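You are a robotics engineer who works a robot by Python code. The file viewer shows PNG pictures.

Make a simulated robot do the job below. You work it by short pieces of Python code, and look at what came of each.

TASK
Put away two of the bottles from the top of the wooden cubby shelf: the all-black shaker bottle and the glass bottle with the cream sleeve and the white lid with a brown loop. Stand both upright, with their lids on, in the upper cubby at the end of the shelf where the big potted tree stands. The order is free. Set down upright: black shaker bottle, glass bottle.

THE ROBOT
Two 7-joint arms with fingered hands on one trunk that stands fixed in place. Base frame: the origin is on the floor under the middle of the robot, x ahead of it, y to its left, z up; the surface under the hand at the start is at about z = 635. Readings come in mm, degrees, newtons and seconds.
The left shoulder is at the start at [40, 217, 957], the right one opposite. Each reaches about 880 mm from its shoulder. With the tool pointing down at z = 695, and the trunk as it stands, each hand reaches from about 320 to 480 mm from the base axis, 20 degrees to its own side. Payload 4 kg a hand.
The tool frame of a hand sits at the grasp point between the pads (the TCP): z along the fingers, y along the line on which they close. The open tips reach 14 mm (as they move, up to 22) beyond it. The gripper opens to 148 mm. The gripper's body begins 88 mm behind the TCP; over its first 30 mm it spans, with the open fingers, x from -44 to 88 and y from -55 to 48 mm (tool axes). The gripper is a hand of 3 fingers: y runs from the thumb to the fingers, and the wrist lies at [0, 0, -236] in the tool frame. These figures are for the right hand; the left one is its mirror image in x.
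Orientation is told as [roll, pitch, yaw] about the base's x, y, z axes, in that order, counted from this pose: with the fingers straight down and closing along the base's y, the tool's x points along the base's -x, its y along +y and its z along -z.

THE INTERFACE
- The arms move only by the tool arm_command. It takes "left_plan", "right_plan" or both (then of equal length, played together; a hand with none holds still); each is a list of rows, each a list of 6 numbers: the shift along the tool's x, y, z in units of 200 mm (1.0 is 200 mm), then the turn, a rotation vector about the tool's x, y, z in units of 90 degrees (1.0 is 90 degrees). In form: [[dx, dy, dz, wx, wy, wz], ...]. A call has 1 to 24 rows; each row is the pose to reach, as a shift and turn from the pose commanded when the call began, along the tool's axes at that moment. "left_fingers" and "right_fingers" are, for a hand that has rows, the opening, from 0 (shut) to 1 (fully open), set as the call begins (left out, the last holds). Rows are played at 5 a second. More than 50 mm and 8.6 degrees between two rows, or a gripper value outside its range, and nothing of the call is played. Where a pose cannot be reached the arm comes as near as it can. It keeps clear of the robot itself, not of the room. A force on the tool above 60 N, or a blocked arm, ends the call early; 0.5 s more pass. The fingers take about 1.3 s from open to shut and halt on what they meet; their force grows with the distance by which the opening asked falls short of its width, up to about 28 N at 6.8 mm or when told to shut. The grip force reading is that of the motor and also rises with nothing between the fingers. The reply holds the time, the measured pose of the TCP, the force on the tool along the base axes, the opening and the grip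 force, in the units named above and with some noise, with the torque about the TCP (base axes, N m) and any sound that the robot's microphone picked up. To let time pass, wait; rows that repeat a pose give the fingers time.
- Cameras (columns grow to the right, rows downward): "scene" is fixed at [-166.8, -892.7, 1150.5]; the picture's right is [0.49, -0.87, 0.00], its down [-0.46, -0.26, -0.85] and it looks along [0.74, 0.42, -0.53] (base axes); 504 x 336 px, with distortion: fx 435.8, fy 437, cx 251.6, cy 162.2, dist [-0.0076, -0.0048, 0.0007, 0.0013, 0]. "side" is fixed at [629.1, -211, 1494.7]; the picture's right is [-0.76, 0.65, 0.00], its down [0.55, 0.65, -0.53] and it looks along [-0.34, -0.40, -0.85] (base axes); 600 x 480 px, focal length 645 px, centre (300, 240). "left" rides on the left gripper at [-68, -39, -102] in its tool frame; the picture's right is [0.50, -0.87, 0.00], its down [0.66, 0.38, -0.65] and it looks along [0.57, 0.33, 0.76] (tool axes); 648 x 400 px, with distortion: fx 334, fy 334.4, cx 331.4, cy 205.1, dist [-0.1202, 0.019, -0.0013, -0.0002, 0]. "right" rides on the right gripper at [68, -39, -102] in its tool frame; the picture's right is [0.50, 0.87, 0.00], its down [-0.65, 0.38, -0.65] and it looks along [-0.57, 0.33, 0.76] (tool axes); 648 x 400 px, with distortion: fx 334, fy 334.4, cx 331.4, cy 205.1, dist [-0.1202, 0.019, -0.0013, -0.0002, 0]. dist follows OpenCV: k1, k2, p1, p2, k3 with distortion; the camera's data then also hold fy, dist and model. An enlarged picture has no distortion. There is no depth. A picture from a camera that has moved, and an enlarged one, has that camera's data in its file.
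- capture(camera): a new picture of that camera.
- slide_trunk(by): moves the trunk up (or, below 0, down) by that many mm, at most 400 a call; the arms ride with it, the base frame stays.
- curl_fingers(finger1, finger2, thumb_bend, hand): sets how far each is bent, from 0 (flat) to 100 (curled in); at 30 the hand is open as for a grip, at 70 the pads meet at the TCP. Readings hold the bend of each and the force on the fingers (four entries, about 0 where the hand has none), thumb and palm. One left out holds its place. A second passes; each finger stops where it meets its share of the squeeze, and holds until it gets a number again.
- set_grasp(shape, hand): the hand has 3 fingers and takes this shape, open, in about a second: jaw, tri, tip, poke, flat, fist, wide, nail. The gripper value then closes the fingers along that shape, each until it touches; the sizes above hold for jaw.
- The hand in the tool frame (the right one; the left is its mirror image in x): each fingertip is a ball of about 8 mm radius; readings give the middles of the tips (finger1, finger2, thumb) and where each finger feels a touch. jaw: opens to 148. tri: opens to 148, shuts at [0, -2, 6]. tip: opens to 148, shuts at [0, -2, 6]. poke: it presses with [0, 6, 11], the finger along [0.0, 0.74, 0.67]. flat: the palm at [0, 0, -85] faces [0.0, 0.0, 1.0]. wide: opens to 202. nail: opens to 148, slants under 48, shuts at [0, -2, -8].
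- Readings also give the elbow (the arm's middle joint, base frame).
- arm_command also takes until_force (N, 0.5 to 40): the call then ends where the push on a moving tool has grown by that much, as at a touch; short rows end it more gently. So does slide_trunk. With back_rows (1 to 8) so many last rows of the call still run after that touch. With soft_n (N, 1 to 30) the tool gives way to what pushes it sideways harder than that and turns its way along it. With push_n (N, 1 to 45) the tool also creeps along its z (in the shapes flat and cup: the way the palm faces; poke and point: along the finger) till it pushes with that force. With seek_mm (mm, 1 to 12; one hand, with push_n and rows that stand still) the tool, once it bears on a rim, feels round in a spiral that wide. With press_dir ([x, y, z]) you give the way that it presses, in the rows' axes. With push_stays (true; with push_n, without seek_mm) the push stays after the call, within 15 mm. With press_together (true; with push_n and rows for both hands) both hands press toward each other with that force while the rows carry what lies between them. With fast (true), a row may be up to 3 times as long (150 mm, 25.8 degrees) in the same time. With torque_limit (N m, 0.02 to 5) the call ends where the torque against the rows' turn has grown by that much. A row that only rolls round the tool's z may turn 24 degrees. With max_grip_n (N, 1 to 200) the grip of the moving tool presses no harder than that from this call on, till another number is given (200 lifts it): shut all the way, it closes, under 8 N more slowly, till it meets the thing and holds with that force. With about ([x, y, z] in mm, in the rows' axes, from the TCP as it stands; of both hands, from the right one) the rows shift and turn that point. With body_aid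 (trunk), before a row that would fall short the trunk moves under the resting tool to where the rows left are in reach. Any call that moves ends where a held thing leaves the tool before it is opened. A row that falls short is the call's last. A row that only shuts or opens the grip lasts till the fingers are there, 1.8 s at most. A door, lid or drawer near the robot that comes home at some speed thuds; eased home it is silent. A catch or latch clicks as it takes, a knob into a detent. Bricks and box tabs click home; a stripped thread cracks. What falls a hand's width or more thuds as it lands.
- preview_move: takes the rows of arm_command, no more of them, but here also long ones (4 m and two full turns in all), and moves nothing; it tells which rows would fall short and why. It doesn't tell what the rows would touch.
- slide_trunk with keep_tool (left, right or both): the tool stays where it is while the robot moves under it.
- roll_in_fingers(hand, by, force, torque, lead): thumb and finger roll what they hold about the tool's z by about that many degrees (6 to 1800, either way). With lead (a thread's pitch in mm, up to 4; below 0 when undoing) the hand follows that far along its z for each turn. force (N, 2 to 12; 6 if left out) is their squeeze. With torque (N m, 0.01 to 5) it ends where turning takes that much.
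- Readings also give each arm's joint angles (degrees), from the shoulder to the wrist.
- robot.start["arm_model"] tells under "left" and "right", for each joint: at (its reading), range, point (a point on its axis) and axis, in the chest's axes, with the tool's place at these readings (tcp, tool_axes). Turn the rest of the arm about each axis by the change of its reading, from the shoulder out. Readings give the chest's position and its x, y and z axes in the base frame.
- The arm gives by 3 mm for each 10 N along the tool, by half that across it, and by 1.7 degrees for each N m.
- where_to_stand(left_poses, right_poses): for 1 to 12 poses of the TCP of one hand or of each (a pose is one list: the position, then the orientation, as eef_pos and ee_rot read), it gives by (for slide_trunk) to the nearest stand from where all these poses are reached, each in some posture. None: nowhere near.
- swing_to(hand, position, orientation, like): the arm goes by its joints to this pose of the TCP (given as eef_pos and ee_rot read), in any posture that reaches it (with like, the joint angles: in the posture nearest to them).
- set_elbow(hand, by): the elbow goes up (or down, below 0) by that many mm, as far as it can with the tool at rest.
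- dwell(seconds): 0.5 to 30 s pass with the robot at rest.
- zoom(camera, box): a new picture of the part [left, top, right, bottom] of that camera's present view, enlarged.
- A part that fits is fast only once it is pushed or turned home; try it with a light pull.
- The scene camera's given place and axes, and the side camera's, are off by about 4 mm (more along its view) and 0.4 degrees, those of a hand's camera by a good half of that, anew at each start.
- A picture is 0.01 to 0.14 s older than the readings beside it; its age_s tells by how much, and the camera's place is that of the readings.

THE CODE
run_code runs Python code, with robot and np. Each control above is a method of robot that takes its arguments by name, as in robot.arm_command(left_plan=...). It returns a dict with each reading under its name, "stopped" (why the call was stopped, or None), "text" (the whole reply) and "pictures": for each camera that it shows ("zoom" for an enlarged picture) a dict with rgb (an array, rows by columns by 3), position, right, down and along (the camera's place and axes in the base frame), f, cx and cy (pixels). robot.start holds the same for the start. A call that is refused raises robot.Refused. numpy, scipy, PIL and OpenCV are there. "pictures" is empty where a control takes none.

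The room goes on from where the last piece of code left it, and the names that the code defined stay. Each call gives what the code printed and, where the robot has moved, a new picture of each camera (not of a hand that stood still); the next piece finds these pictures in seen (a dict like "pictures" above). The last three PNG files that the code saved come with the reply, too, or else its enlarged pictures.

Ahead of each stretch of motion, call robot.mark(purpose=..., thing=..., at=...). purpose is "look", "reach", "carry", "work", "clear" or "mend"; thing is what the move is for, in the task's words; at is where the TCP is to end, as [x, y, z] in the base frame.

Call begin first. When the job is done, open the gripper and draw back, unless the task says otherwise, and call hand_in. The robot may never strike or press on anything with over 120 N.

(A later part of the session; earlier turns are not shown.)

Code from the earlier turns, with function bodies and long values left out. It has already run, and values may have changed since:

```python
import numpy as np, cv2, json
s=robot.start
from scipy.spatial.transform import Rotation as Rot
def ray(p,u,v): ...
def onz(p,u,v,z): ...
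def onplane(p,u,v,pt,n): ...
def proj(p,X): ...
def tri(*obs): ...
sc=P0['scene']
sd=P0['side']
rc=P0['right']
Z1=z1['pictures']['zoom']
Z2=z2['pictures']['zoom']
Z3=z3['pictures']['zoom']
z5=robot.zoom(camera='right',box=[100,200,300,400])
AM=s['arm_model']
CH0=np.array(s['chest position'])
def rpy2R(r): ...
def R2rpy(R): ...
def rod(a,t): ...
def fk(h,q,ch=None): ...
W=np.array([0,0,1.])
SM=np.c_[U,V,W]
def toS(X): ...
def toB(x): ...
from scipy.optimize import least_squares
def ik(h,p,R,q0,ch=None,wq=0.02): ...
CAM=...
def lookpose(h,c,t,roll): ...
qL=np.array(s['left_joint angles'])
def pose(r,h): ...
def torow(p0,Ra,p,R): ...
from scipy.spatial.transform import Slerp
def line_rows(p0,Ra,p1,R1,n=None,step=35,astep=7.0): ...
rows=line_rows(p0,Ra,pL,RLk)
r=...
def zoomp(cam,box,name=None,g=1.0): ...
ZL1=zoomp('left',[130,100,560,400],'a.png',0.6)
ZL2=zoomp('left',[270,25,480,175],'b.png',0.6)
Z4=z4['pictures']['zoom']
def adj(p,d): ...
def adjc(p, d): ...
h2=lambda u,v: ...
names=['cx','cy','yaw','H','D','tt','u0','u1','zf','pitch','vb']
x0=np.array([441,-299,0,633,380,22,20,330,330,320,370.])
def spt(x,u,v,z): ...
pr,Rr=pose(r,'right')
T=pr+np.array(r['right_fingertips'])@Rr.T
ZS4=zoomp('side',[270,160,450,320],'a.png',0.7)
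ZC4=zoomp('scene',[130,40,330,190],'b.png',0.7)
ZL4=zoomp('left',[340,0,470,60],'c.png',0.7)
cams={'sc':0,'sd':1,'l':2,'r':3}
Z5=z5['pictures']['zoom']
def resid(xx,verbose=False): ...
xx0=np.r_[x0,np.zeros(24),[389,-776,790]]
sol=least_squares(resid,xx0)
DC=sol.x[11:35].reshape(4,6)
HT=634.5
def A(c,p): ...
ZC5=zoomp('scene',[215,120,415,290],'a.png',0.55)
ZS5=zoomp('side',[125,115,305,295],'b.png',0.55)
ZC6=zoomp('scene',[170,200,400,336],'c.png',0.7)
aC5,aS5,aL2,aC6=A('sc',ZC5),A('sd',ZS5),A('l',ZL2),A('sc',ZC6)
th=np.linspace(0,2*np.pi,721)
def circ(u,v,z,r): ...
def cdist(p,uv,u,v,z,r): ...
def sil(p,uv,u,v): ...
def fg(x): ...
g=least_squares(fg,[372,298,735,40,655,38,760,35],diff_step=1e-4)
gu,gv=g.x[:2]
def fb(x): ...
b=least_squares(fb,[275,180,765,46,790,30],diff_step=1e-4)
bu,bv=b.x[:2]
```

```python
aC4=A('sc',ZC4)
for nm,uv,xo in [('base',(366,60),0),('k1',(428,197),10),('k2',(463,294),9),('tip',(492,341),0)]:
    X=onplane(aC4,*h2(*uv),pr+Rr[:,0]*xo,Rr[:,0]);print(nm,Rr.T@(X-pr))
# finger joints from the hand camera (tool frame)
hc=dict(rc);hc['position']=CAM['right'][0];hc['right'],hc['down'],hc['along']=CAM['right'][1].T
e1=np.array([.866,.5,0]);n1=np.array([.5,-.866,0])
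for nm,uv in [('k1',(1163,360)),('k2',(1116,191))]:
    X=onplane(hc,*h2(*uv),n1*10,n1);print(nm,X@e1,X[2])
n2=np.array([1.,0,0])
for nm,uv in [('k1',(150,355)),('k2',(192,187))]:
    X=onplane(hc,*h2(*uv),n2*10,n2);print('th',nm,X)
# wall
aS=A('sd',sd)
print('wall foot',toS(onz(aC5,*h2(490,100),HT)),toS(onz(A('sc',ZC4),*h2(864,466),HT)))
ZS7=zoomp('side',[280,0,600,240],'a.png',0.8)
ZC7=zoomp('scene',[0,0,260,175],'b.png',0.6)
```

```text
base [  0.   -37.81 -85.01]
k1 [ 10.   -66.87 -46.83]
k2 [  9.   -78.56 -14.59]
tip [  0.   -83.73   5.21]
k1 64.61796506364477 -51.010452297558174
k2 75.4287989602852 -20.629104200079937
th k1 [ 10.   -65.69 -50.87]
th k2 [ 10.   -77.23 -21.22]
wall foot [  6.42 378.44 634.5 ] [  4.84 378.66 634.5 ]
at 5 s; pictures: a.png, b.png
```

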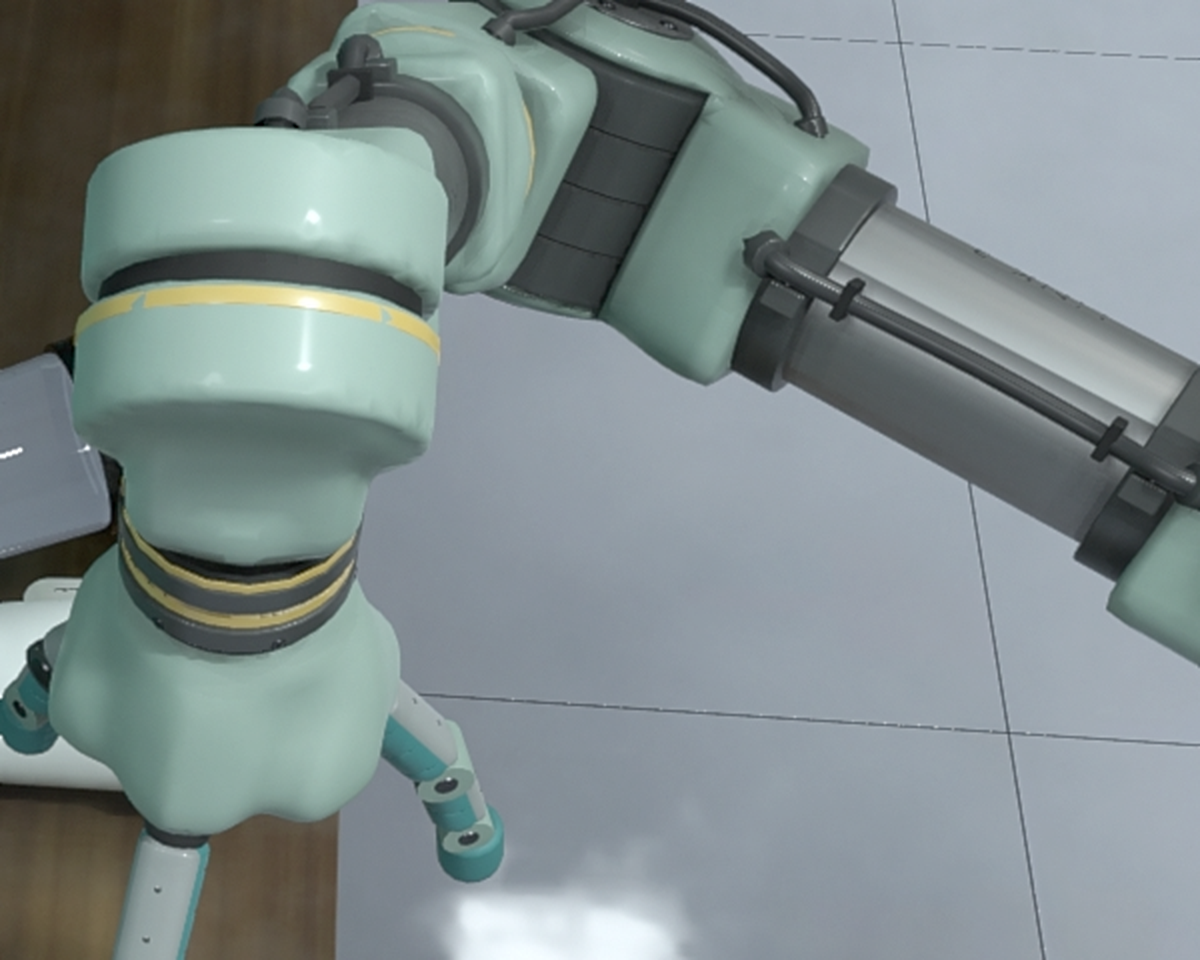

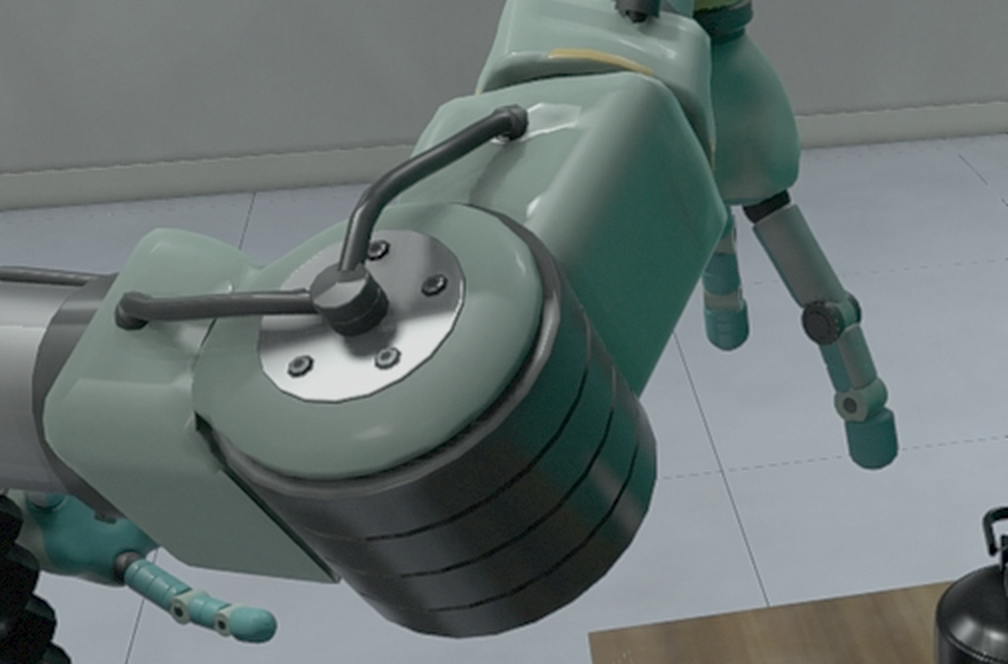

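```python
from scipy.interpolate import CubicSpline,PchipInterpolator
from scipy.spatial.transform import RotationSpline
ZF=361.3;ZC=615.5;U0=18.;U1=331.
def Rhand(a,p,rho):
    a,p=np.radians([a,p])
    z=np.array([np.sin(a)*np.cos(p),np.cos(a)*np.cos(p),-np.sin(p)]);x=np.array([np.sin(a)*np.sin(p),np.cos(a)*np.sin(p),np.cos(p)])
    return SM@np.c_[x,np.cross(z,x),z]@rod([0,0,1],np.radians(rho))
def seg(a,b,r,n=5): return [np.r_[np.array(a)*(1-t)+np.array(b)*t,r] for t in np.linspace(0,1,n)]
def hand_spheres(r):
    rs=[r]*3 if np.isscalar(r) else r;S=[]
    for ang,r in zip((30,150,270),rs):
        e=np.array([np.cos(np.radians(ang)),np.sin(np.radians(ang))]);k=(82-r)/18
        J=[(33,-92),(65-8*k,-50+5*k),(77-14*k,-19+6*k),(r,6+min(5*k,7))]
        for i,rad in enumerate((11,10,9)): S+=seg(np.r_[e*J[i][0],J[i][1]],np.r_[e*J[i+1][0],J[i+1][1]],rad)
    F=np.array(S);B=[]
    for ang in(30,150,270):
        e=np.array([np.cos(np.radians(ang)),np.sin(np.radians(ang))]);B+=seg(np.r_[e*32,-105],np.r_[e*28,-125],22,2)
    B+=[[0,0,-135,48],[0,0,-165,42],[0,0,-200,48],[0,0,-236,65],[68,-39,-104,22],[45,-26,-110,20]]
    return F,np.array(B)
def sbox(X,lo,hi):
    q=np.maximum(np.array(lo)-X,X-np.array(hi));return np.linalg.norm(np.maximum(q,0),axis=1)+np.minimum(q.max(1),0)
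def srev(X,c,z0,prof):
    r=np.hypot(X[:,0]-c[0],X[:,1]-c[1]);h=X[:,2]-z0;P=np.array(prof,float)
    Q=np.c_[r,h];d=np.full(len(X),1e9)
    for a,b in zip(P[:-1],P[1:]):
        t=np.clip((Q-a)@(b-a)/((b-a)@(b-a)),0,1);d=np.minimum(d,np.linalg.norm(Q-a-t[:,None]*(b-a),axis=1))
    ins=(h>0)&(h<P[-1,1])&(r<np.interp(h,P[1:-1,1],P[1:-1,0]));return np.where(ins,-d,d)
PB=[(0,0),(31,0),(42,134.9),(45.7,135),(45.7,158),(42,182),(0,182)]
PG=[(0,0),(38.4,0),(38.5,24.9),(40,25),(40,94),(38.6,94.1),(38.6,107),(32,122),(35,126),(35,158),(0,158)]
OB={'black':((bu,bv),HT,PB),'glass':((gu,gv),HT,PG)}
def slying(X,a,b,ra,rb):
    a,b=np.array(a,float),np.array(b,float);L=np.linalg.norm(b-a);e=(b-a)/L;t=(X-a)@e;rr=np.linalg.norm(X-a-t[:,None]*e,axis=1)
    q=np.c_[rr-(ra+(rb-ra)*np.clip(t/L,0,1)),np.maximum(-t,t-L)];return np.linalg.norm(np.maximum(q,0),axis=1)+np.minimum(q.max(1),0)
def sdfs(X,skip=()):
    D={'top':sbox(X,(0,0,ZC),(2000,377,HT)),'side':sbox(X,(0,0,0),(U0,377,ZC)),'div':sbox(X,(U1,0,0),(U1+14,377,ZC)),
       'floor':sbox(X,(0,0,ZF-14),(2000,377,ZF)),'back':sbox(X,(0,364,0),(2000,377,HT)),'wall':378-X[:,1],
       'white':slying(X,(412,238,HT+36),(405,42,HT+46),37,48),'grey':slying(X,(510,215,HT+40),(560,20,HT+46),42,48),
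       'lefthand':sbox(X,(-250,-380,630),(-22,-140,800))}
    for k,(c,z0,P) in OB.items(): D[k]=srev(X,c,z0,P)
    if 'black' in OB and OB['black'][1]==HT: D['loop']=sbox(X,(232,172,HT+168),(275,218,HT+184))
    return {k:v for k,v in D.items() if k not in skip}
def clear(p,R,r,q=None,skip=(),held=None):
    F,B=hand_spheres(r);out={}
    parts={'fing':np.c_[toS(p+F[:,:3]@R.T),F[:,3]],'body':np.c_[toS(p+B[:,:3]@R.T),B[:,3]]}
    if q is not None:
        pts=toS(fk('right',q)[2]);parts['arm']=np.array(seg(pts[5],pts[4],50)+seg(pts[4],pts[3],65)+seg(pts[3],pts[1],60)+[np.r_[pts[3],75]])
    if held is not None: parts['held']=np.c_[toS(p+held@R.T),np.zeros(len(held))]
    for n,S in parts.items():
        for k,v in sdfs(S[:,:3],skip).items(): out[n+'-'+k]=float((v-S[:,3]).min())
    return out
def path(wps,step=36,astep=7.0,ease=(2.5,2.5),slow=None):
    P=np.array([w[0] for w in wps]);Rs=Rot.from_matrix([w[1] for w in wps])
    d=[max(np.linalg.norm(P[i+1]-P[i])/step,np.degrees((Rs[i].inv()*Rs[i+1]).magnitude())/astep,1e-3) for i in range(len(P)-1)]
    t=np.r_[0,np.cumsum(d)];fp=PchipInterpolator(t,P@SM)
    fr=RotationSpline(t,Rs) if len(P)>2 else Slerp(t,Rs)
    tt=np.linspace(0,t[-1],600);pp=fp(tt)@SM.T;rr=fr(tt)
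    ds=np.maximum(np.linalg.norm(np.diff(pp,axis=0),axis=1)/step,np.degrees((rr[:-1].inv()*rr[1:]).magnitude())/astep)
    S=np.r_[0,np.cumsum(ds)];L=S[-1];mid=(S[1:]+S[:-1])/2
    v=np.minimum(1,np.minimum(np.sqrt(2*mid/ease[0]) if ease[0] else 1,np.sqrt(2*(L-mid)/ease[1]) if ease[1] else 1))
    Tm=np.r_[0,np.cumsum(ds/np.maximum(v,.05))];n=int(np.ceil(Tm[-1]))
    tk=np.interp(np.linspace(0,Tm[-1],n+1)[1:],Tm,tt)
    return [(fp(x)@SM.T,fr(x).as_matrix()) for x in tk]
def sim(poses,q0,r,skip=(),held=None,every=1,verbose=True):
    q=np.array(q0,float);worst={}
    for i,(p,R) in enumerate(poses):
        q,e=ik('right',p,R,q);c=clear(p,R,r,q,skip,held)
        for k,v in c.items():
            if v<worst.get(k,(1e9,))[0]: worst[k]=(round(v),i)
        if verbose and (i%every==0 or i==len(poses)-1):
            pts=toS(fk('right',q)[2]);print(i,toS(p).round(),q.round(),round(e,1),'wr',pts[5].round(),'el',pts[3].round())
    print({k:v for k,v in sorted(worst.items(),key=lambda kv:kv[1]) if v[0]<45});return q
def gpose(c,a,pit,rho,off):
    # c: bottle's foot centre in shelf frame; off=(up, sideways, ahead) of the TCP from it
    ar=np.radians(a);return toB(np.array(c,float)+[0,0,off[0]]+off[1]*np.array([np.cos(ar),-np.sin(ar),0])+off[2]*np.array([np.sin(ar),np.cos(ar),0])),Rhand(a,pit,rho)
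PIT=8;RHO=6.2;OFFB=(93,16,2)
G=gpose((bu,bv,HT),35,PIT,RHO,OFFB)
for rr_ in (78,66,64,62):
    F,_=hand_spheres(rr_);X=toS(G[0]+F[:,:3]@G[1].T);d=srev(X,*OB['black'])-F[:,3]+1
    print(rr_,[ (d[15*i:15*i+15].min().round(1),int(d[15*i:15*i+15].argmin()),(X[15*i+d[15*i:15*i+15].argmin(),2]-HT).round()) for i in range(3)])
CMD=pose(r,'right');qR=np.array(r['right_joint angles'])
PRE=gpose((bu,bv,HT+14),35,PIT,RHO,(93,19,-85))
Rm=Slerp([0,1],Rot.from_matrix([CMD[1],PRE[1]]))(0.6).as_matrix()
wps=[CMD,(toB([215,45,820]),Rm),PRE]
pa=path(wps);print(len(pa));q1=sim(pa,qR,80,every=2)
```

```text
78 [(np.float64(5.3), 8, np.float64(153.0)), (np.float64(6.6), 13, np.float64(23.0)), (np.float64(10.6), 8, np.float64(104.0))]
66 [(np.float64(-0.4), 9, np.float64(146.0)), (np.float64(0.8), 13, np.float64(33.0)), (np.float64(1.0), 9, np.float64(102.0))]
64 [(np.float64(-1.4), 9, np.float64(145.0)), (np.float64(-0.1), 13, np.float64(35.0)), (np.float64(-0.6), 9, np.float64(102.0))]
62 [(np.float64(-2.3), 9, np.float64(144.0)), (np.float64(-1.0), 13, np.float64(36.0)), (np.float64(-2.2), 9, np.float64(101.0))]
20
0 [204.  59. 868.] [  96.   83.  -68.  110. -151.  161.   47.] 0.0 wr [ 199.   59. 1103.] el [429. -35. 976.]
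2 [205.  53. 865.] [ 121.   80.  -98.  112. -151.  161.   44.] 0.0 wr [ 167.   46. 1098.] el [ 418.  -31. 1002.]
4 [206.  49. 859.] [ 132.   75. -115.  116. -153.  161.   40.] 0.0 wr [ 130.   27. 1081.] el [ 400.  -25. 1028.]
6 [208.  46. 849.] [ 134.   70. -124.  120. -156.  161.   36.] 0.0 wr [  99.    5. 1054.] el [ 377.  -18. 1048.]
8 [210.  45. 838.] [ 133.   65. -131.  125. -160.  160.   35.] 0.0 wr [  75.  -19. 1020.] el [ 351.  -12. 1063.]
10 [214.  45. 825.] [ 132.   59. -139.  130. -161.  156.   38.] 0.0 wr [ 60. -45. 980.] el [ 319.   -6. 1077.]
12 [219.  48. 810.] [ 127.   51. -144.  132. -161.  153.   41.] 16.2 wr [ 44. -71. 939.] el [ 272.    2. 1084.]
14 [230.  60. 790.] [ 120.   45. -144.  132. -161.  152.   41.] 60.7 wr [ 23. -87. 904.] el [ 224.    9. 1073.]
16 [245.  81. 766.] [ 115.   40. -144.  129. -161.  150.   37.] 114.1 wr [  7. -92. 873.] el [ 190.   12. 1056.]
18 [258.  99. 745.] [ 111.   39. -144.  124. -161.  146.   31.] 158.8 wr [ -5. -77. 848.] el [ 178.   15. 1038.]
19 [260. 102. 742.] [ 110.   39. -144.  122. -161.  145.   30.] 165.6 wr [ -6. -72. 843.] el [ 177.   16. 1034.]
{'fing-top': (25, 19), 'arm-lefthand': (31, 18), 'fing-black': (43, 19)}
at 5 s; pictures: none, as the robot has not moved
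```

```python
rng=np.random.default_rng(0)
def allik(p,R,n=40,ch=None):
    rg=np.array(AM['right']['range']);S=[]
    for i in range(n):
        q,e=ik('right',p,R,rng.uniform(rg[:,0],rg[:,1]),ch,wq=0.002)
        if e<1 and all(np.abs(q-x).max()>18 for x in S): S.append(q)
    S.sort(key=lambda q:(q[5]>0,q[2]))
    for q in S: print('  ',q.round(),'el',toS(fk('right',q,ch)[2][3]).round())
    return S
print('pre');allik(*PRE)
print('grasp');allik(*G)
print('front');allik(*gpose((150,-80,ZF+25),-35,PIT,RHO,OFFB))
print('place');allik(*gpose((110,135,ZF),-15,PIT,RHO,OFFB))
def rows_of(poses,base=None):
    p0,Ra=base or CMD;return [torow(p0,Ra,p,R) for p,R in poses]
print(robot.preview_move(right_plan=rows_of(pa))['text'])
```

```text
pre
   [  -3.   35.   -2.  132.    5. -142. -147.] el [ 362. -180.  656.]
   [  1.   7.  19. 132. -30. -96. 166.] el [ 238. -274.  596.]
   [  7.  -6.  30. 132. -38. -76. 149.] el [ 157. -304.  598.]
   [ 19. -20.  47. 132. -40. -54. 127.] el [  58. -319.  631.]
   [ 90. -18. 136. 132.  70. -55. -16.] el [ -92. -156.  936.]
   [ -2.  43.  -9. 132.  62. 161. -87.] el [ 384. -151.  686.]
   [ -3.  34.  -1. 132.  75. 139. -77.] el [ 358. -186.  652.]
   [ -1.  16.  12. 132.  87. 109. -72.] el [ 282. -249.  606.]
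   [ 19. -20.  47. 132. 111.  54. -82.] el [  58. -319.  631.]
   [  96.  -12.  144.  132. -140.   66.  124.] el [ -71. -123.  970.]
grasp
   [  98.   73. -144.  120.   83. -158.  -51.] el [378.  -6. 950.]
   [  13.   74.  -41.  120.   61. -161.  -81.] el [436. -60. 846.]
   [  -7.   49.    0.  120.   13. -131. -138.] el [ 419. -142.  716.]
   [ 35. -15.  69. 120. -26. -37. 100.] el [  25. -234.  668.]
   [ 47. -18.  82. 120.  -8. -30.  70.] el [ -20. -213.  715.]
   [ 57. -18.  95. 120.  15. -29.  39.] el [ -47. -188.  763.]
   [ 98.   5. 144. 120.  70. -72. -27.] el [  5. -47. 981.]
   [ 13.  74. -41. 120.  98. 161. -44.] el [436. -60. 846.]
   [ -6.  43.   5. 120.  99. 124. -55.] el [ 402. -161.  690.]
   [  1.  19.  24. 120. 104.  92. -62.] el [ 291. -224.  615.]
   [  9.   5.  37. 120. 109.  72. -69.] el [ 200. -246.  603.]
   [ 22.  -8.  53. 120. 120.  52. -81.] el [  98. -249.  625.]
   [  71.  -15.  110.  120. -157.   35.  169.] el [ -62. -151.  828.]
front
   [  30.   48. -134.  102.    3. -151.  -57.] el [330. -79. 721.]
   [  15.   54. -111.  102.  -25. -127.  -81.] el [ 386. -105.  726.]
   [ -17.   53.  -64.  102.  -57.  -93. -103.] el [ 461. -183.  724.]
   [ -32.   45.  -39.  102.  -74.  -73. -111.] el [ 487. -251.  716.]
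   [ -40.   35.  -20.  102.  -91.  -54. -114.] el [ 490. -320.  704.]
   [-39.  -1.  21. 102. 161. -25. -42.] el [ 376. -485.  657.]
   [-26. -20.  50. 102. 120. -53.   1.] el [ 248. -508.  632.]
   [ 167.  126.  110.  102.  -53.  -97. -101.] el [ 454. -171.  725.]
   [  27.  -20.  130.  102.  119. -142.   36.] el [  50. -311.  636.]
   [ 152.  131.  133.  102.  -68.  -80. -109.] el [ 480. -227.  719.]
   [  33.   46. -140.  102.   52.  161.   -9.] el [313. -74. 719.]
   [  22.   52. -122.  102.   63.  137.    5.] el [362. -91. 724.]
   [-36.  41. -31. 102.  64.  65.  32.] el [ 491. -279.  712.]
   [-41.   3.  17. 102. -16.  23. 112.] el [ 396. -474.  662.]
   [-37.  -6.  27. 102. -49.  29. 138.] el [ 350. -497.  651.]
   [-26. -20.  50. 102. -87.  52. 153.] el [ 248. -508.  632.]
   [167. 126. 110. 102.  68.  97.  20.] el [ 454. -171.  725.]
   [147. 136. 144. 102.  65.  70.  29.] el [ 488. -260.  715.]
place
   [  42.   47. -122.   79.    3. -110.  -74.] el [283. -45. 746.]
   [ 21.  50. -85.  79. -22. -94. -95.] el [343. -88. 718.]
   [  10.   48.  -65.   79.  -33.  -84. -105.] el [ 364. -119.  699.]
   [  -3.   41.  -39.   79.  -51.  -67. -118.] el [ 378. -173.  668.]
   [ -11.   15.    7.   79.  -94.  -26. -135.] el [ 322. -297.  606.]
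   [  -8.    5.   23.   79. -134.  -12. -114.] el [ 273. -327.  594.]
   [  -7.    2.   27.   79. -161.   -9.  -93.] el [ 257. -333.  592.]
   [ 20. -17.  84.  79.  92. -52.  -6.] el [  79. -305.  622.]
   [ 27.  50. -96.  79. 105.  99.  30.] el [328. -73. 727.]
   [ 16.  50. -76.  79. 100.  89.  28.] el [ 354. -101.  709.]
   [ -4.  40. -36.  79.  92.  65.  25.] el [ 379. -181.  664.]
   [-11.  14.   9.  79.  71.  24.  33.] el [ 318. -301.  604.]
   [-8.  4. 24. 79. 33. 11. 66.] el [ 268. -329.  593.]
   [-6.  1. 30. 80. -1.  9. 97.] el [ 249. -336.  591.]
   [ -4.  -3.  36.  80. -41.  11. 130.] el [ 226. -341.  590.]
   [  7. -13.  60.  80. -93.  31. 155.] el [ 143. -337.  600.]
right hand would fall short: row 14, 15, 16, 17, 18, 19, 20 (row 14: joint 3, 5 at its end (1 is at the shoulder); short by 13.0 mm and 7.0 degrees; another posture of the arm reaches the last pose; with body_aid the robot looks for a place from which the rows are in reach)
right fingertips at the last pose, as now bent (base frame): [[280.0, -576.0, 808.0], [292.0, -554.0, 669.0], [406.0, -546.0, 752.0]]
at 5 s; pictures: scene, side
```

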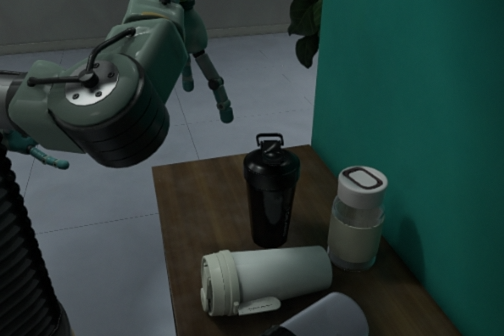

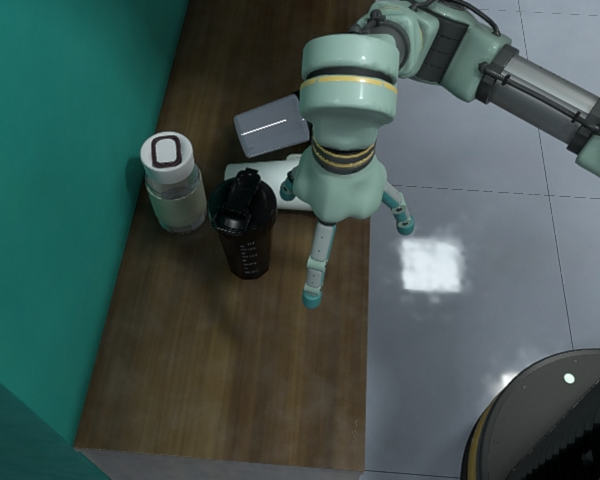

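```python
def swivel(q,ch=None):
    pts=fk('right',q,ch)[2];sh,el,wr=pts[1],pts[3],pts[5];n=(wr-sh)/np.linalg.norm(wr-sh)
    dn=-W+n*n[2];dn/=np.linalg.norm(dn);rt=np.cross(dn,n);e=el-sh;return np.degrees(np.arctan2(e@rt,e@dn))
def iks(p,R,sw,q0,ch=None):
    rg=np.array(AM['right']['range'])
    def f(q):
        pp,RR,_,_=fk('right',q,ch)
        return np.r_[pp-p,Rot.from_matrix(RR@R.T).as_rotvec()*300,0.3*(swivel(q,ch)-sw)]
    r=least_squares(f,np.clip(q0,rg[:,0]+1.1,rg[:,1]-1.1),bounds=(rg[:,0]+1,rg[:,1]-1));return r.x,np.linalg.norm(r.fun[:6])
print('start swivel',swivel(qR))
def armclear(q,ch=None):
    pts=toS(fk('right',q,ch)[2]);S=np.array(seg(pts[5],pts[4],48,8)+seg(pts[4],pts[3],62)+seg(pts[3],pts[1],60)+[np.r_[pts[3],72]])
    d={k:(v-S[:,3]).min() for k,v in sdfs(S[:,:3]).items()};k=min(d,key=d.get);return k,round(d[k])
KEY={'black f15':gpose((bu,bv,HT),15,10,180-6.2,(93,-16,2)),'glass f35':gpose((gu,gv,HT),35,10,180+2.5,(90,-16,2)),
     'front':gpose((150,-80,ZF+25),-35,10,180,(93,-16,2)),'place1':gpose((110,135,ZF),-15,10,180,(93,-16,2)),'place2':gpose((225,95,ZF),-10,10,180,(93,-16,2))}
for dz in(0,80):
  ch=CH0+[0,0,dz]
  for k,(p,R) in KEY.items():
    for sw in(0,25,50):
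        q,e=iks(p,R,sw,np.array([0,20,0,110,-40,-70,20.]),ch);print(dz,k,sw,q.round(),round(e),'el',toS(fk('right',q,ch)[2][3]).round(),armclear(q,ch))
```

```text
start swivel 67.69705292785966
0 black f15 0 [  6.   6.  43. 125.  -2. -65. -64.] 0 el [ 223. -258.  599.] ('top', 75)
0 black f15 25 [ -6.  21.  30. 125.  -5. -77. -35.] 0 el [ 333. -243.  620.] ('top', 75)
0 black f15 50 [-15.  38.  18. 125.  -1. -91.  -6.] 0 el [ 422. -204.  679.] ('top', 81)
0 glass f35 0 [ 21.  20.  42.  91. -29. -61. -33.] 0 el [ 226. -135.  652.] ('top', -6)
0 glass f35 25 [ 12.  33.  26.  91. -17. -77. -10.] 0 el [ 312. -128.  670.] ('black', -4)
0 glass f35 50 [  5.  48.  11.  91.  -2. -91.  13.] 0 el [ 382. -108.  719.] ('black', -4)
0 front 0 [ -41.    3.   10.  106. -163.  -17.   91.] 6 el [ 397. -476.  663.] ('lefthand', 233)
0 front 25 [ -42.    3.   10.  106. -163.  -17.   92.] 4 el [ 399. -475.  664.] ('lefthand', 233)
0 front 50 [ -42.    4.   10.  105. -163.  -18.   92.] 2 el [ 401. -475.  665.] ('lefthand', 233)
0 place1 0 [  -5.   -3.   29.   82. -163.   -5.   76.] 0 el [ 227. -344.  590.] ('top', 103)
0 place1 25 [ -9.  11.   9.  82. -86. -23.  25.] 0 el [ 297. -308.  599.] ('top', 103)
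0 place1 50 [ -9.  25. -12.  82. -66. -44.  34.] 0 el [ 345. -251.  622.] ('top', 103)
0 place2 0 [ -17.   -1.   33.   89. -163.   -7.   85.] 1 el [ 291. -390.  600.] ('div', 110)
0 place2 25 [ -18.    1.   30.   89. -140.   -8.   66.] 0 el [ 303. -387.  602.] ('div', 109)
0 place2 50 [-24.  15.  11.  89. -87. -29.  37.] 0 el [ 377. -347.  623.] ('div', 109)
80 black f15 0 [  1.   1.  44. 115. -14. -46. -61.] 0 el [ 224. -298.  673.] ('top', 88)
80 black f15 25 [-10.  16.  28. 115. -20. -60. -29.] 0 el [ 327. -281.  690.] ('top', 89)
80 black f15 50 [-17.  33.  14. 115. -16. -78.  -2.] 0 el [ 411. -236.  738.] ('top', 91)
80 glass f35 0 [ 18.  18.  43.  80. -42. -50. -21.] 0 el [ 226. -155.  720.] ('black', -4)
80 glass f35 25 [ 10.  29.  25.  80. -29. -67.  -1.] 0 el [ 302. -147.  734.] ('black', -4)
80 glass f35 50 [  5.  43.   7.  80. -14. -82.  19.] 0 el [ 364. -123.  775.] ('black', -4)
80 front 0 [ -34.    4.    8.   84. -163.  -33.   99.] 6 el [ 369. -444.  717.] ('div', 237)
80 front 25 [ -34.    4.    8.   84. -163.  -33.  100.] 4 el [ 371. -444.  717.] ('div', 237)
80 front 50 [ -34.    4.    8.   84. -163.  -34.  100.] 2 el [ 372. -444.  718.] ('div', 237)
80 place1 0 [   1.    2.   26.   55. -163.  -27.   90.] 0 el [ 221. -297.  673.] ('top', 103)
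80 place1 25 [  -1.   10.    6.   55. -123.  -34.   70.] 0 el [ 259. -275.  678.] ('top', 103)
80 place1 50 [ -0.  20. -17.  55. -90. -47.  63.] 0 el [ 290. -237.  691.] ('top', 100)
80 place2 0 [ -11.    3.   30.   64. -163.  -28.   97.] 1 el [ 280. -346.  675.] ('div', 110)
80 place2 25 [ -11.    4.   29.   64. -160.  -28.   95.] 0 el [ 284. -345.  675.] ('div', 109)
80 place2 50 [ -15.   14.    8.   64. -115.  -38.   72.] 0 el [ 336. -316.  688.] ('div', 109)
at 5 s; pictures: none, as the robot has not moved
```

```python
CH=CH0+[0,0,90]
def jpath(qa,qb,ch,verbose=False,r=82):
    pa_=fk('right',qa,ch)[0];pb_=fk('right',qb,ch)[0];dev=0;zmin=1e9;worst={};L=0;last=pa_
    for t in np.linspace(0,1,21):
        q=qa+(qb-qa)*t;p,R,pts,_=fk('right',q,ch);e=pb_-pa_;k=np.clip((p-pa_)@e/(e@e),0,1);dev=max(dev,np.linalg.norm(p-pa_-k*e));zmin=min(zmin,p[2]);L+=np.linalg.norm(p-last);last=p
        c=clear(p,R,r,skip=('lefthand',))
        for k,v in c.items(): worst[k]=min(worst.get(k,1e9),v)
        if verbose: print(round(t,2),toS(p).round(),'z',(R[:,2]@SM).round(2),'wr',toS(pts[5]).round(),'el',toS(pts[3]).round())
    k=min(worst,key=worst.get);return 'dev %d sink %d len %d'%(dev,min(pa_[2],pb_[2])-zmin,L),k,round(worst[k])
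for nm,rho,a,side,qg in [('flip',180-6.2,15,-19,[0,20,20,115,-20,-60,-30]),('std',6.2,35,19,[0,20,20,115,100,90,-60])]:
  for back,up in [(-85,14),(-130,60),(-150,120)]:
    Pp=gpose((bu,bv,HT+up),a,10,rho,(93,side,back))
    for sw in(15,35,55):
        q,e=iks(*Pp,sw,np.array(qg,float),CH);print(nm,back,up,sw,q.round(),round(e),jpath(qR,q,CH))
```

```text
flip -85 14 15 [-15.   4.  27. 128. -25. -62. -33.] 0 ('dev 405 sink 0 len 1166', 'fing-black', -1)
flip -85 14 35 [-20.  18.  15. 128. -23. -78. -11.] 0 ('dev 386 sink 0 len 1084', 'fing-black', 0)
flip -85 14 55 [-23.  33.   3. 128. -16. -96.  10.] 0 ('dev 364 sink 0 len 1006', 'fing-black', 0)
flip -130 60 15 [-17.   4.  21. 141. -21. -75. -33.] 0 ('dev 420 sink 0 len 1179', 'fing-black', 56)
flip -130 60 35 [-22.  19.  10. 141. -18. -93. -11.] 0 ('dev 399 sink 0 len 1102', 'fing-black', 50)
flip -130 60 55 [ -23.   35.   -1.  141.   -9. -113.   12.] 0 ('dev 375 sink 0 len 1025', 'fing-black', 47)
flip -150 120 15 [-13.   8.  15. 143. -24. -85. -30.] 39 ('dev 424 sink 0 len 1169', 'fing-black', 84)
flip -150 120 35 [ -16.   24.    4.  143.  -17. -105.   -8.] 39 ('dev 401 sink 0 len 1094', 'fing-black', 73)
flip -150 120 55 [ -15.   40.   -8.  143.   -3. -129.   18.] 39 ('dev 376 sink 0 len 1020', 'fing-black', 60)
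std -85 14 15 [ -7.   9.  14. 121.  91.  94. -51.] 0 ('dev 281 sink 0 len 967', 'fing-black', 12)
std -85 14 35 [ -9.  24.   1. 121.  85. 117. -52.] 0 ('dev 260 sink 0 len 917', 'fing-black', 5)
std -85 14 55 [ -7.  39. -13. 121.  78. 142. -56.] 0 ('dev 247 sink 0 len 900', 'fing-black', -2)
std -130 60 15 [ -5.  11.   6. 131.  80. 111. -66.] 0 ('dev 280 sink 0 len 874', 'fing-black', 62)
std -130 60 35 [ -5.  26.  -7. 131.  68. 138. -74.] 0 ('dev 261 sink 0 len 833', 'fing-black', 53)
std -130 60 55 [ -3.  36. -15. 131.  53. 163. -87.] 0 ('dev 252 sink 0 len 821', 'fing-black', 47)
std -150 120 15 [  2.  13.   2. 140.  70. 124. -87.] 0 ('dev 282 sink 0 len 804', 'fing-black', 97)
std -150 120 35 [   3.   28.  -11.  140.   44.  163. -108.] 0 ('dev 263 sink 0 len 764', 'fing-black', 91)
std -150 120 55 [   3.   29.  -11.  140.   44.  163. -108.] 1 ('dev 263 sink 0 len 765', 'fing-black', 91)
at 5 s; pictures: none, as the robot has not moved
```

```python
def jac(h,q,ch):
    p,R,pts,ax=fk(h,q,ch);return p,R,np.r_[np.cross(ax,p-pts).T/1000,ax.T]
def track(h,poses,q,ch,start,kn=0.0,kl=0.0,sub=6):
    rg=np.radians(np.array(AM[h]['range']));q=np.radians(q).copy();mid=rg.mean(1);half=(rg[:,1]-rg[:,0])/2;out=[];pp,Rp=start
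    for p1,R1 in poses:
        sl=Slerp([0,1],Rot.from_matrix([Rp,R1]))
        for t in np.linspace(0,1,sub+1)[1:]:
            pt=pp+(p1-pp)*t;Rt=sl(t).as_matrix()
            for it in range(2):
                p,R,J=jac(h,np.degrees(q),ch);e=np.r_[(pt-p)/1000,Rot.from_matrix(Rt@R.T).as_rotvec()]
                Ji=J.T@np.linalg.inv(J@J.T+1e-5*np.eye(6));x=(q-mid)/half
                q=np.clip(q+Ji@e+(np.eye(7)-Ji@J)@(-kn*x-kl*x**7)/sub/2,rg[:,0],rg[:,1])
        pp,Rp=p1,R1;out.append((np.degrees(q),np.linalg.norm(fk(h,np.degrees(q),ch)[0]-p1)))
    return out
pl0,Rl0=pose(s,'left')
lp=[(pl0+Rl0@np.array(x[:3])*200,Rl0@Rot.from_rotvec(np.array(x[3:])*np.pi/2).as_matrix()) for x in rows]
print('real',r['left_joint angles'])
for kn,kl in[(0,0),(.05,0),(.2,0),(0,.3)]: print(kn,kl,track('left',lp,qL,CH0,(pl0,Rl0),kn,kl)[-1][0].round())
PIT=10;RHO=173.8;OFFB=(93,-16,2);AB=12
G=gpose((bu,bv,HT),AB,PIT,RHO,OFFB)
PRE=gpose((bu,bv,HT+8),AB,PIT,RHO,(93,-18,-80))
DZ=90;CH=CH0+[0,0,DZ]
qs=track('right',[(CMD[0]-[0,0,z],CMD[1]) for z in (30,60,90)],qR,CH0,CMD)[-1][0];print(qs)
cands={}
for nm,mid in {'a':[((205,15,810),(0,45,150)),((225,0,755),(0,5,165))],'b':[((215,0,810),(-10,40,150)),((235,-10,745),(-5,-3,165))],
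               'c':[((215,10,815),(-20,40,140)),((240,20,770),(-10,-10,160))]}.items():
    wps=[CMD]+[(toB(p),Rhand(*o)) for p,o in mid]+[PRE,G]
    pa=path(wps,step=40,astep=7.5);cands[nm]=pa
    o=track('right',pa,qs,CH,CMD)
    print(nm,len(pa))
    for i in range(0,len(pa),3): print('  ',i,o[i][0].round(),round(o[i][1]),'sw',round(swivel(o[i][0],CH)))
    sub=[(CMD[0]-[0,0,DZ],CMD[1])]+[(p-[0,0,DZ],R) for p,R in pa[1::2]+[pa[-1]]]
    print(robot.preview_move(right_plan=rows_of(sub))['text'][:260])
```

```text
real [38.2, 31.5, -84.9, 108.3, -141.5, -31.4, -31.0]
0 0 [  31.   30.  -75.  107. -162.  -28.  -14.]
0.05 0 [  33.   30.  -77.  107. -158.  -29.  -17.]
0.2 0 [  39.   31.  -86.  107. -140.  -32.  -31.]
0 0.3 [  39.   31.  -86.  107. -139.  -32.  -32.]
[  64.82   88.02  -52.93  114.76 -130.27  126.35   72.25]
a 20
   0 [  64.   89.  -53.  117. -130.  124.   76.] 0 sw 82
   3 [  61.   95.  -59.  138. -141.  108.  107.] 0 sw 91
   6 [  48.   92.  -64.  144. -164.  122.  131.] 60 sw 100
   9 [ 115.   47. -147.  144. -164.  135.  172.] 39 sw 128
   12 [  86.   11. -147.  144. -164.  164.  172.] 110 sw 129
   15 [ 102.   41. -147.  144. -164.  147.  172.] 126 sw 131
   18 [ 117.   70. -147.  143. -164.  128.  172.] 187 sw 117
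right hand would fall short: row 4, 5, 6, 7, 8, 9, 10, 11, 12 (row 4: joint 4 at its end (1 is at the shoulder); short by 15.0 mm and 9.0 degrees; another posture of the arm reaches the last pose; with body_aid the robot looks for a place from which the rows a
b 22
   0 [  64.   89.  -53.  117. -129.  123.   75.] 0 sw 82
   3 [  62.   99.  -61.  141. -138.  102.  105.] 0 sw 92
   6 [  46.  102.  -71.  144. -164.  102.  138.] 96 sw 112
   9 [ -66.  147.    1.  144. -164.  139.  172.] 118 sw 163
   12 [ -66.  147.   18.  144. -164.  164.  172.] 150 sw 147
   15 [ -66.  147.   17.  144. -164.  164.  172.] 171 sw 147
   18 [ -66.  132.    2.  144. -164.  135.  172.] 188 sw 156
   21 [ -59.  121.   -5.  137. -164.  118.  172.] 218 sw 153
right hand would fall short: row 4, 5, 6, 7, 8, 9, 10, 11, 12, 13 (row 4: joint 4 at its end (1 is at the shoulder); short by 21.0 mm and 12.0 degrees; another posture of the arm reaches the last pose; with body_aid the robot looks for a place from which the r
c 25
   0 [  64.   89.  -53.  117. -129.  123.   75.] 0 sw 82
   3 [  62.  100.  -61.  139. -134.   98.   95.] 0 sw 93
   6 [  59.  109.  -81.  144. -164.   81.  119.] 77 sw 110
   9 [ -66.  147.  -13.  144. -164.  133.  172.] 172 sw 179
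   12 [ -66.  147.   10.  144. -164.  163.  172.] 147 sw 154
   15 [ -66.  147.   10.  144. -164.  164.  172.] 163 sw 154
   18 [ -66.  147.   12.  144. -164.  164.  172.] 175 sw 152
   21 [ -66.  132.    2.  144. -164.  134.  172.] 189 sw 156
   24 [ -59.  121.   -5.  137. -164.  118.  172.] 218 sw 153
right hand would fall short: row 4, 5, 6, 7, 8, 9, 10, 11, 12, 13, 14 (row 4: joint 4 at its end (1 is at the shoulder); short by 14.0 mm and 9.0 degrees; another posture of the arm reaches the last pose; with body_aid the robot looks for a place from which th
at 5 s; pictures: scene, side
```

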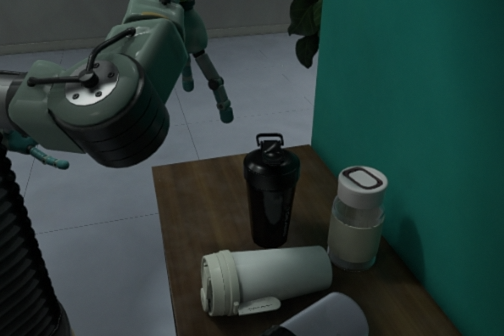

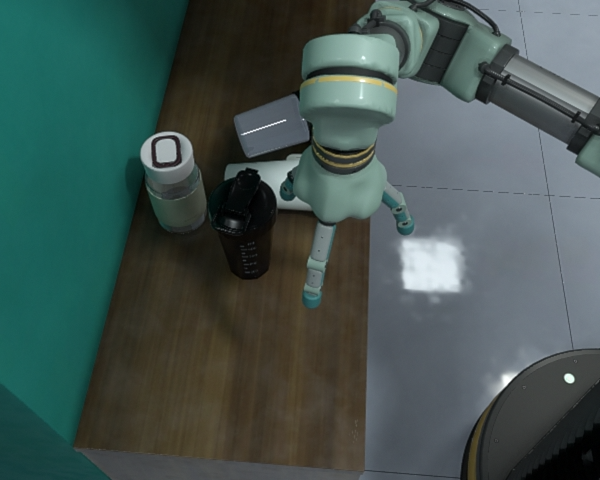

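```python
import time
def evalpath(wps,q0,ch,verbose=False,r=80,kn=.2,kl=0.,skip=(),held=None,**kw):
    pa=path(wps,**({'step':40,'astep':7.5}|kw));o=track('right',pa,q0,ch,wps[0],kn,kl,sub=3)
    Q=np.array([q0]+[x[0] for x in o]);err=max(x[1] for x in o);rate=np.abs(np.diff(Q,axis=0)).max()
    if verbose:
        worst={}
        for i,(p,R) in enumerate(pa):
            c=clear(p,R,r,None,skip,held);k,v=armclear(Q[i+1],ch);c['arm-'+k]=v
            for k,v in c.items():
                if v<worst.get(k,(1e9,))[0]: worst[k]=(round(v),i)
            if i%verbose==0 or i==len(pa)-1: print(i,toS(p).round(),Q[i+1].round(),round(o[i][1]),'sw',round(swivel(Q[i+1],ch)),'el',toS(fk('right',Q[i+1],ch)[2][3]).round())
        print({k:v for k,v in sorted(worst.items(),key=lambda kv:kv[1]) if v[0]<45})
    return pa,Q,err,rate
t0=time.time();res=[]
for dz,q0 in((0,qR),(90,qs)):
  for a1 in(-40,-55,-70):
    for p1 in(0,-15,-30):
      for pos in((130,100,860),(130,70,800)):
        wps=[CMD,(toB(pos),Rhand(a1,p1,150)),PRE,G]
        pa,Q,err,rate=evalpath(wps,q0,CH0+[0,0,dz])
        print(dz,a1,p1,pos,len(pa),'err',round(err),'rate',round(rate),Q[-1].round())
print(time.time()-t0)
```

```text
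0 -40 0 (130, 100, 860) 26 err 303 rate 90 [  89.   81. -114.  144. -164.  164.  150.]
0 -40 0 (130, 70, 800) 26 err 303 rate 82 [  88.   80. -113.  144. -164.  164.  150.]
0 -40 -15 (130, 100, 860) 28 err 289 rate 75 [  94.   87. -120.  144. -164.  153.  155.]
0 -40 -15 (130, 70, 800) 28 err 293 rate 99 [  93.   84. -118.  144. -164.  157.  154.]
0 -40 -30 (130, 100, 860) 31 err 298 rate 98 [  91.   82. -117.  144. -164.  160.  152.]
0 -40 -30 (130, 70, 800) 31 err 303 rate 86 [  89.   81. -114.  144. -164.  163.  150.]
0 -55 0 (130, 100, 860) 28 err 281 rate 72 [  95.   90. -119.  144. -164.  148.  157.]
0 -55 0 (130, 70, 800) 28 err 283 rate 75 [  95.   90. -119.  144. -164.  149.  157.]
0 -55 -15 (130, 100, 860) 30 err 0 rate 18 [  34.   88.  -76.  126.   26. -118.   67.]
0 -55 -15 (130, 70, 800) 30 err 149 rate 17 [ 166.  147. -147.  127.   -1.  -81.  -20.]
0 -55 -30 (130, 100, 860) 33 err 17 rate 18 [  27.   88.  -68.  126.   26. -118.   66.]
0 -55 -30 (130, 70, 800) 33 err 157 rate 36 [  11.   87.  -51.  126.   25. -118.   65.]
0 -70 0 (130, 100, 860) 31 err 128 rate 19 [ 166.  147. -147.  127.   -1.  -81.  -20.]
0 -70 0 (130, 70, 800) 31 err 135 rate 22 [ 166.  147. -147.  127.   -1.  -81.  -20.]
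0 -70 -15 (130, 100, 860) 33 err 134 rate 20 [ 166.  147. -147.  127.   -1.  -81.  -20.]
0 -70 -15 (130, 70, 800) 33 err 140 rate 23 [ 166.  147. -147.  127.   -1.  -81.  -20.]
0 -70 -30 (130, 100, 860) 35 err 139 rate 22 [ 166.  147. -147.  127.   -1.  -81.  -20.]
0 -70 -30 (130, 70, 800) 35 err 156 rate 26 [ 166.  147. -147.  127.   -1.  -81.  -20.]
90 -40 0 (130, 100, 860) 26 err 188 rate 78 [ 115.   71. -147.  141. -164.  127.  172.]
90 -40 0 (130, 70, 800) 26 err 227 rate 57 [ 115.   71. -147.  141. -164.  127.  172.]
90 -40 -15 (130, 100, 860) 28 err 255 rate 65 [ 115.   72. -147.  141. -164.  127.  172.]
90 -40 -15 (130, 70, 800) 28 err 408 rate 67 [ 161.  147. -147.  118.  -19.  -69.  -10.]
90 -40 -30 (130, 100, 860) 31 err 267 rate 30 [ 161.  147. -147.  118.  -19.  -69.  -10.]
90 -40 -30 (130, 70, 800) 31 err 313 rate 33 [ 161.  147. -147.  118.  -19.  -69.  -10.]
90 -55 0 (130, 100, 860) 28 err 199 rate 79 [ 115.   71. -147.  141. -164.  127.  172.]
90 -55 0 (130, 70, 800) 28 err 221 rate 59 [ 115.   71. -147.  141. -164.  127.  172.]
90 -55 -15 (130, 100, 860) 30 err 241 rate 20 [ 161.  147. -147.  118.  -19.  -69.  -10.]
90 -55 -15 (130, 70, 800) 30 err 379 rate 50 [ 170.  147. -142.  133. -164.   59.   78.]
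90 -55 -30 (130, 100, 860) 33 err 246 rate 47 [   7.   76.  -54.  114.   14. -113.   66.]
90 -55 -30 (130, 70, 800) 33 err 283 rate 24 [ 161.  147. -147.  118.  -19.  -69.  -10.]
90 -70 0 (130, 100, 860) 31 err 231 rate 26 [ 161.  147. -147.  118.  -19.  -69.  -10.]
90 -70 0 (130, 70, 800) 31 err 246 rate 38 [ 161.  147. -147.  118.  -19.  -69.  -10.]
90 -70 -15 (130, 100, 860) 33 err 237 rate 32 [ 161.  147. -147.  118.  -19.  -69.  -10.]
90 -70 -15 (130, 70, 800) 33 err 0 rate 16 [ -14.   68.  -24.  114.    4. -105.   50.]
90 -70 -30 (130, 100, 860) 35 err 0 rate 16 [ -14.   68.  -24.  114.    4. -105.   50.]
90 -70 -30 (130, 70, 800) 35 err 0 rate 17 [ -15.   68.  -23.  114.    4. -105.   50.]
4.979955673217773
at 5 s; pictures: none, as the robot has not moved
```

```python
DZ=110;CH=CH0+[0,0,DZ]
qs=track('right',[(CMD[0]-[0,0,z],CMD[1]) for z in np.linspace(0,DZ,8)[1:]],qR,CH0,CMD,kn=.2)[-1][0];print(qs,swivel(qs))
def jfast(qa,qb,ch):
    Ps=[fk('right',qa+(qb-qa)*t,ch) for t in np.linspace(0,1,13)];P=np.array([x[0] for x in Ps]);e=P[-1]-P[0]
    k=np.clip((P-P[0])@e/(e@e),0,1);dev=np.linalg.norm(P-P[0]-k[:,None]*e,axis=1).max()
    rot=sum(np.degrees(Rot.from_matrix(a[1].T@b[1]).magnitude()) for a,b in zip(Ps[:-1],Ps[1:]))
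    return dev,min(P[0,2],P[-1,2])-P[:,2].min(),np.linalg.norm(np.diff(P,axis=0),axis=1).sum(),rot,Ps[-1][0],Ps[-1][1]
from scipy.optimize import minimize
def cost(q,qa,ch,info=False):
    dev,sink,L,rot,p,R=jfast(qa,q,ch);L2=np.linalg.norm(p-PRE[0]);r2=np.degrees(Rot.from_matrix(R.T@PRE[1]).magnitude());S=toS(p)
    pen=max(0,dev-165)*5+max(0,sink-25)*5+max(0,q[5]+35)*10+max(0,swivel(q,ch)-55)*8+max(0,-115-q[4])*8+max(0,790-S[2])*5+max(0,110-S[0])*3+max(0,q[3]-132)*10
    if info: print(q.round(),'dev %d sink %d L %d rot %d L2 %d r2 %d sw %d'%(dev,sink,L,rot,L2,r2,swivel(q,ch)),S.round(),(R[:,2]@SM).round(2),'pen',round(pen))
    return L+L2+2*(rot+r2)+pen
best=[]
for q0 in([0,40,0,120,-90,-40,30],[10,40,-10,110,-100,-40,40],[-10,30,10,120,-60,-50,20]):
    o=minimize(cost,np.array(q0,float),args=(qs,CH),method='Nelder-Mead',options={'maxfev':700,'initial_simplex':np.array(q0,float)+np.r_[np.zeros((1,7)),np.eye(7)*15]})
    cost(o.x,qs,CH,True);best.append((o.fun,o.x))
```

```text
[  56.15   88.51  -48.21  115.3  -128.48  120.66   75.41] 83.94455075875281
[  -9.   41.    1.   87. -115.  -35.   77.] dev 161 sink 0 L 463 rot 125 L2 192 r2 54 sw 63 [110. 216. 792.] [-0.54  0.78  0.32] pen 64
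[ -11.   43.   -0.   89. -115.  -35.   85.] dev 151 sink 0 L 443 rot 121 L2 186 r2 56 sw 67 [110. 206. 790.] [-0.58  0.76  0.3 ] pen 102
[ -13.   40.    2.   92. -115.  -35.   84.] dev 164 sink 0 L 459 rot 125 L2 178 r2 56 sw 64 [110. 189. 790.] [-0.56  0.76  0.32] pen 78
at 5 s; pictures: none, as the robot has not moved
```

```python
for dz in (200,250,290):
  ch=CH0+[0,0,dz]
  q0=track('right',[(CMD[0]-[0,0,z],CMD[1]) for z in np.linspace(0,dz,10)[1:]],qR,CH0,CMD,kn=.2)[-1][0];print('dz',dz,q0.round(),round(swivel(q0)))
  for a1 in(-30,-45,-60):
    for p1 in(25,10,-5):
      for pos in((170,80,810),):
        wps=[CMD,(toB(pos),Rhand(a1,p1,150)),PRE,G];txt=''
        for kn,kl in((.2,0),(0,.3)):
            pa,Q,err,rate=evalpath(wps,q0,ch,kn=kn,kl=kl);txt+=' | err %d rate %d %s'%(err,rate,Q[-1].round())
        print(a1,p1,len(pa),txt)
```

```text
dz 200 [  42.   88.  -51.  115. -125.   99.   86.] 95
-30 25 22  | err 239 rate 43 [  87.   64. -147.  126. -164.  117.  172.] | err 240 rate 39 [  87.   63. -147.  126. -164.  117.  172.]
-30 10 23  | err 233 rate 79 [  87.   64. -147.  126. -164.  117.  172.] | err 229 rate 56 [  87.   63. -147.  126. -164.  117.  172.]
-30 -5 26  | err 386 rate 154 [ 161.  147. -147.  105.  -41.  -57.    3.] | err 394 rate 98 [ 161.  147. -147.  105.  -41.  -58.    4.]
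-45 25 24  | err 473 rate 79 [ 161.  147. -147.  105.  -41.  -57.    3.] | err 470 rate 81 [ 161.  147. -147.  105.  -41.  -58.    4.]
-45 10 26  | err 465 rate 61 [ 161.  147. -147.  105.  -41.  -57.    3.] | err 464 rate 64 [ 161.  147. -147.  105.  -41.  -58.    4.]
-45 -5 27  | err 362 rate 36 [ 161.  147. -147.  105.  -41.  -57.    3.] | err 412 rate 57 [ 161.  147. -147.  105.  -41.  -58.    4.]
-60 25 27  | err 467 rate 88 [ 161.  147. -147.  105.  -41.  -57.    3.] | err 466 rate 89 [ 161.  147. -147.  105.  -41.  -58.    4.]
-60 10 28  | err 458 rate 58 [ 161.  147. -147.  105.  -41.  -57.    3.] | err 456 rate 62 [ 161.  147. -147.  105.  -41.  -58.    4.]
-60 -5 30  | err 154 rate 36 [ -2.  59. -43.  93.  -7. -98.  59.] | err 448 rate 60 [ 161.  147. -147.  105.  -41.  -58.    4.]
dz 250 [  37.   86.  -54.  113. -126.   90.   90.] 100
-30 25 22  | err 265 rate 50 [  77.   60. -147.  117. -164.  112.  172.] | err 267 rate 56 [  77.   60. -147.  118. -164.  113.  172.]
-30 10 23  | err 312 rate 72 [  77.   60. -147.  117. -164.  112.  172.] | err 263 rate 58 [  77.   60. -147.  118. -164.  113.  172.]
-30 -5 26  | err 350 rate 105 [  77.   60. -147.  117. -164.  112.  172.] | err 302 rate 79 [  77.   60. -147.  118. -164.  113.  172.]
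-45 25 24  | err 262 rate 64 [  77.   60. -147.  117. -164.  112.  172.] | err 245 rate 52 [  77.   60. -147.  118. -164.  113.  172.]
-45 10 26  | err 450 rate 52 [ 162.  147. -147.   98.  -51.  -54.   11.] | err 459 rate 55 [ 162.  147. -147.   98.  -51.  -54.   11.]
-45 -5 27  | err 410 rate 47 [ 162.  147. -147.   98.  -51.  -54.   11.] | err 410 rate 42 [ 162.  147. -147.   98.  -51.  -54.   12.]
-60 25 27  | err 486 rate 71 [ 162.  147. -147.   98.  -51.  -54.   11.] | err 486 rate 71 [ 162.  147. -147.   98.  -51.  -54.   12.]
-60 10 28  | err 433 rate 47 [ 162.  147. -147.   98.  -51.  -54.   11.] | err 469 rate 59 [ 162.  147. -147.   98.  -51.  -54.   12.]
-60 -5 30  | err 314 rate 75 [  5.  55. -55.  81.  -8. -96.  67.] | err 405 rate 41 [ 162.  147. -147.   98.  -51.  -54.   12.]
dz 290 [  34.   83.  -56.  110. -128.   84.   92.] 102
-30 25 22  | err 329 rate 45 [  69.   58. -147.  110. -164.  108.  172.] | err 315 rate 53 [  69.   58. -147.  110. -164.  109.  172.]
-30 10 23  | err 275 rate 70 [  69.   58. -147.  110. -164.  108.  172.] | err 269 rate 62 [  69.   58. -147.  110. -164.  108.  172.]
-30 -5 26  | err 325 rate 98 [  69.   58. -147.  110. -164.  108.  172.] | err 325 rate 85 [  69.   58. -147.  110. -164.  109.  172.]
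-45 25 24  | err 750 rate 88 [  69.   58. -147.  110. -164.  108.  172.] | err 382 rate 59 [  69.   58. -147.  110. -164.  108.  172.]
-45 10 26  | err 441 rate 128 [ 164.  147. -147.   92.  -60.  -51.   18.] | err 305 rate 64 [  69.   58. -147.  110. -164.  108.  172.]
-45 -5 27  | err 444 rate 93 [ 164.  147. -147.   92.  -60.  -51.   18.] | err 444 rate 143 [ 164.  147. -147.   92.  -60.  -51.   18.]
-60 25 27  | err 367 rate 85 [  69.   58. -147.  110. -164.  108.  172.] | err 485 rate 94 [ 164.  147. -147.   92.  -60.  -51.   18.]
-60 10 28  | err 435 rate 68 [ 164.  147. -147.   92.  -60.  -51.   18.] | err 436 rate 62 [ 164.  147. -147.   92.  -60.  -51.   18.]
-60 -5 30  | err 440 rate 39 [ 164.  147. -147.   92.  -60.  -51.   18.] | err 440 rate 53 [ 164.  147. -147.   92.  -60.  -51.   18.]
at 5 s; pictures: none, as the robot has not moved
```

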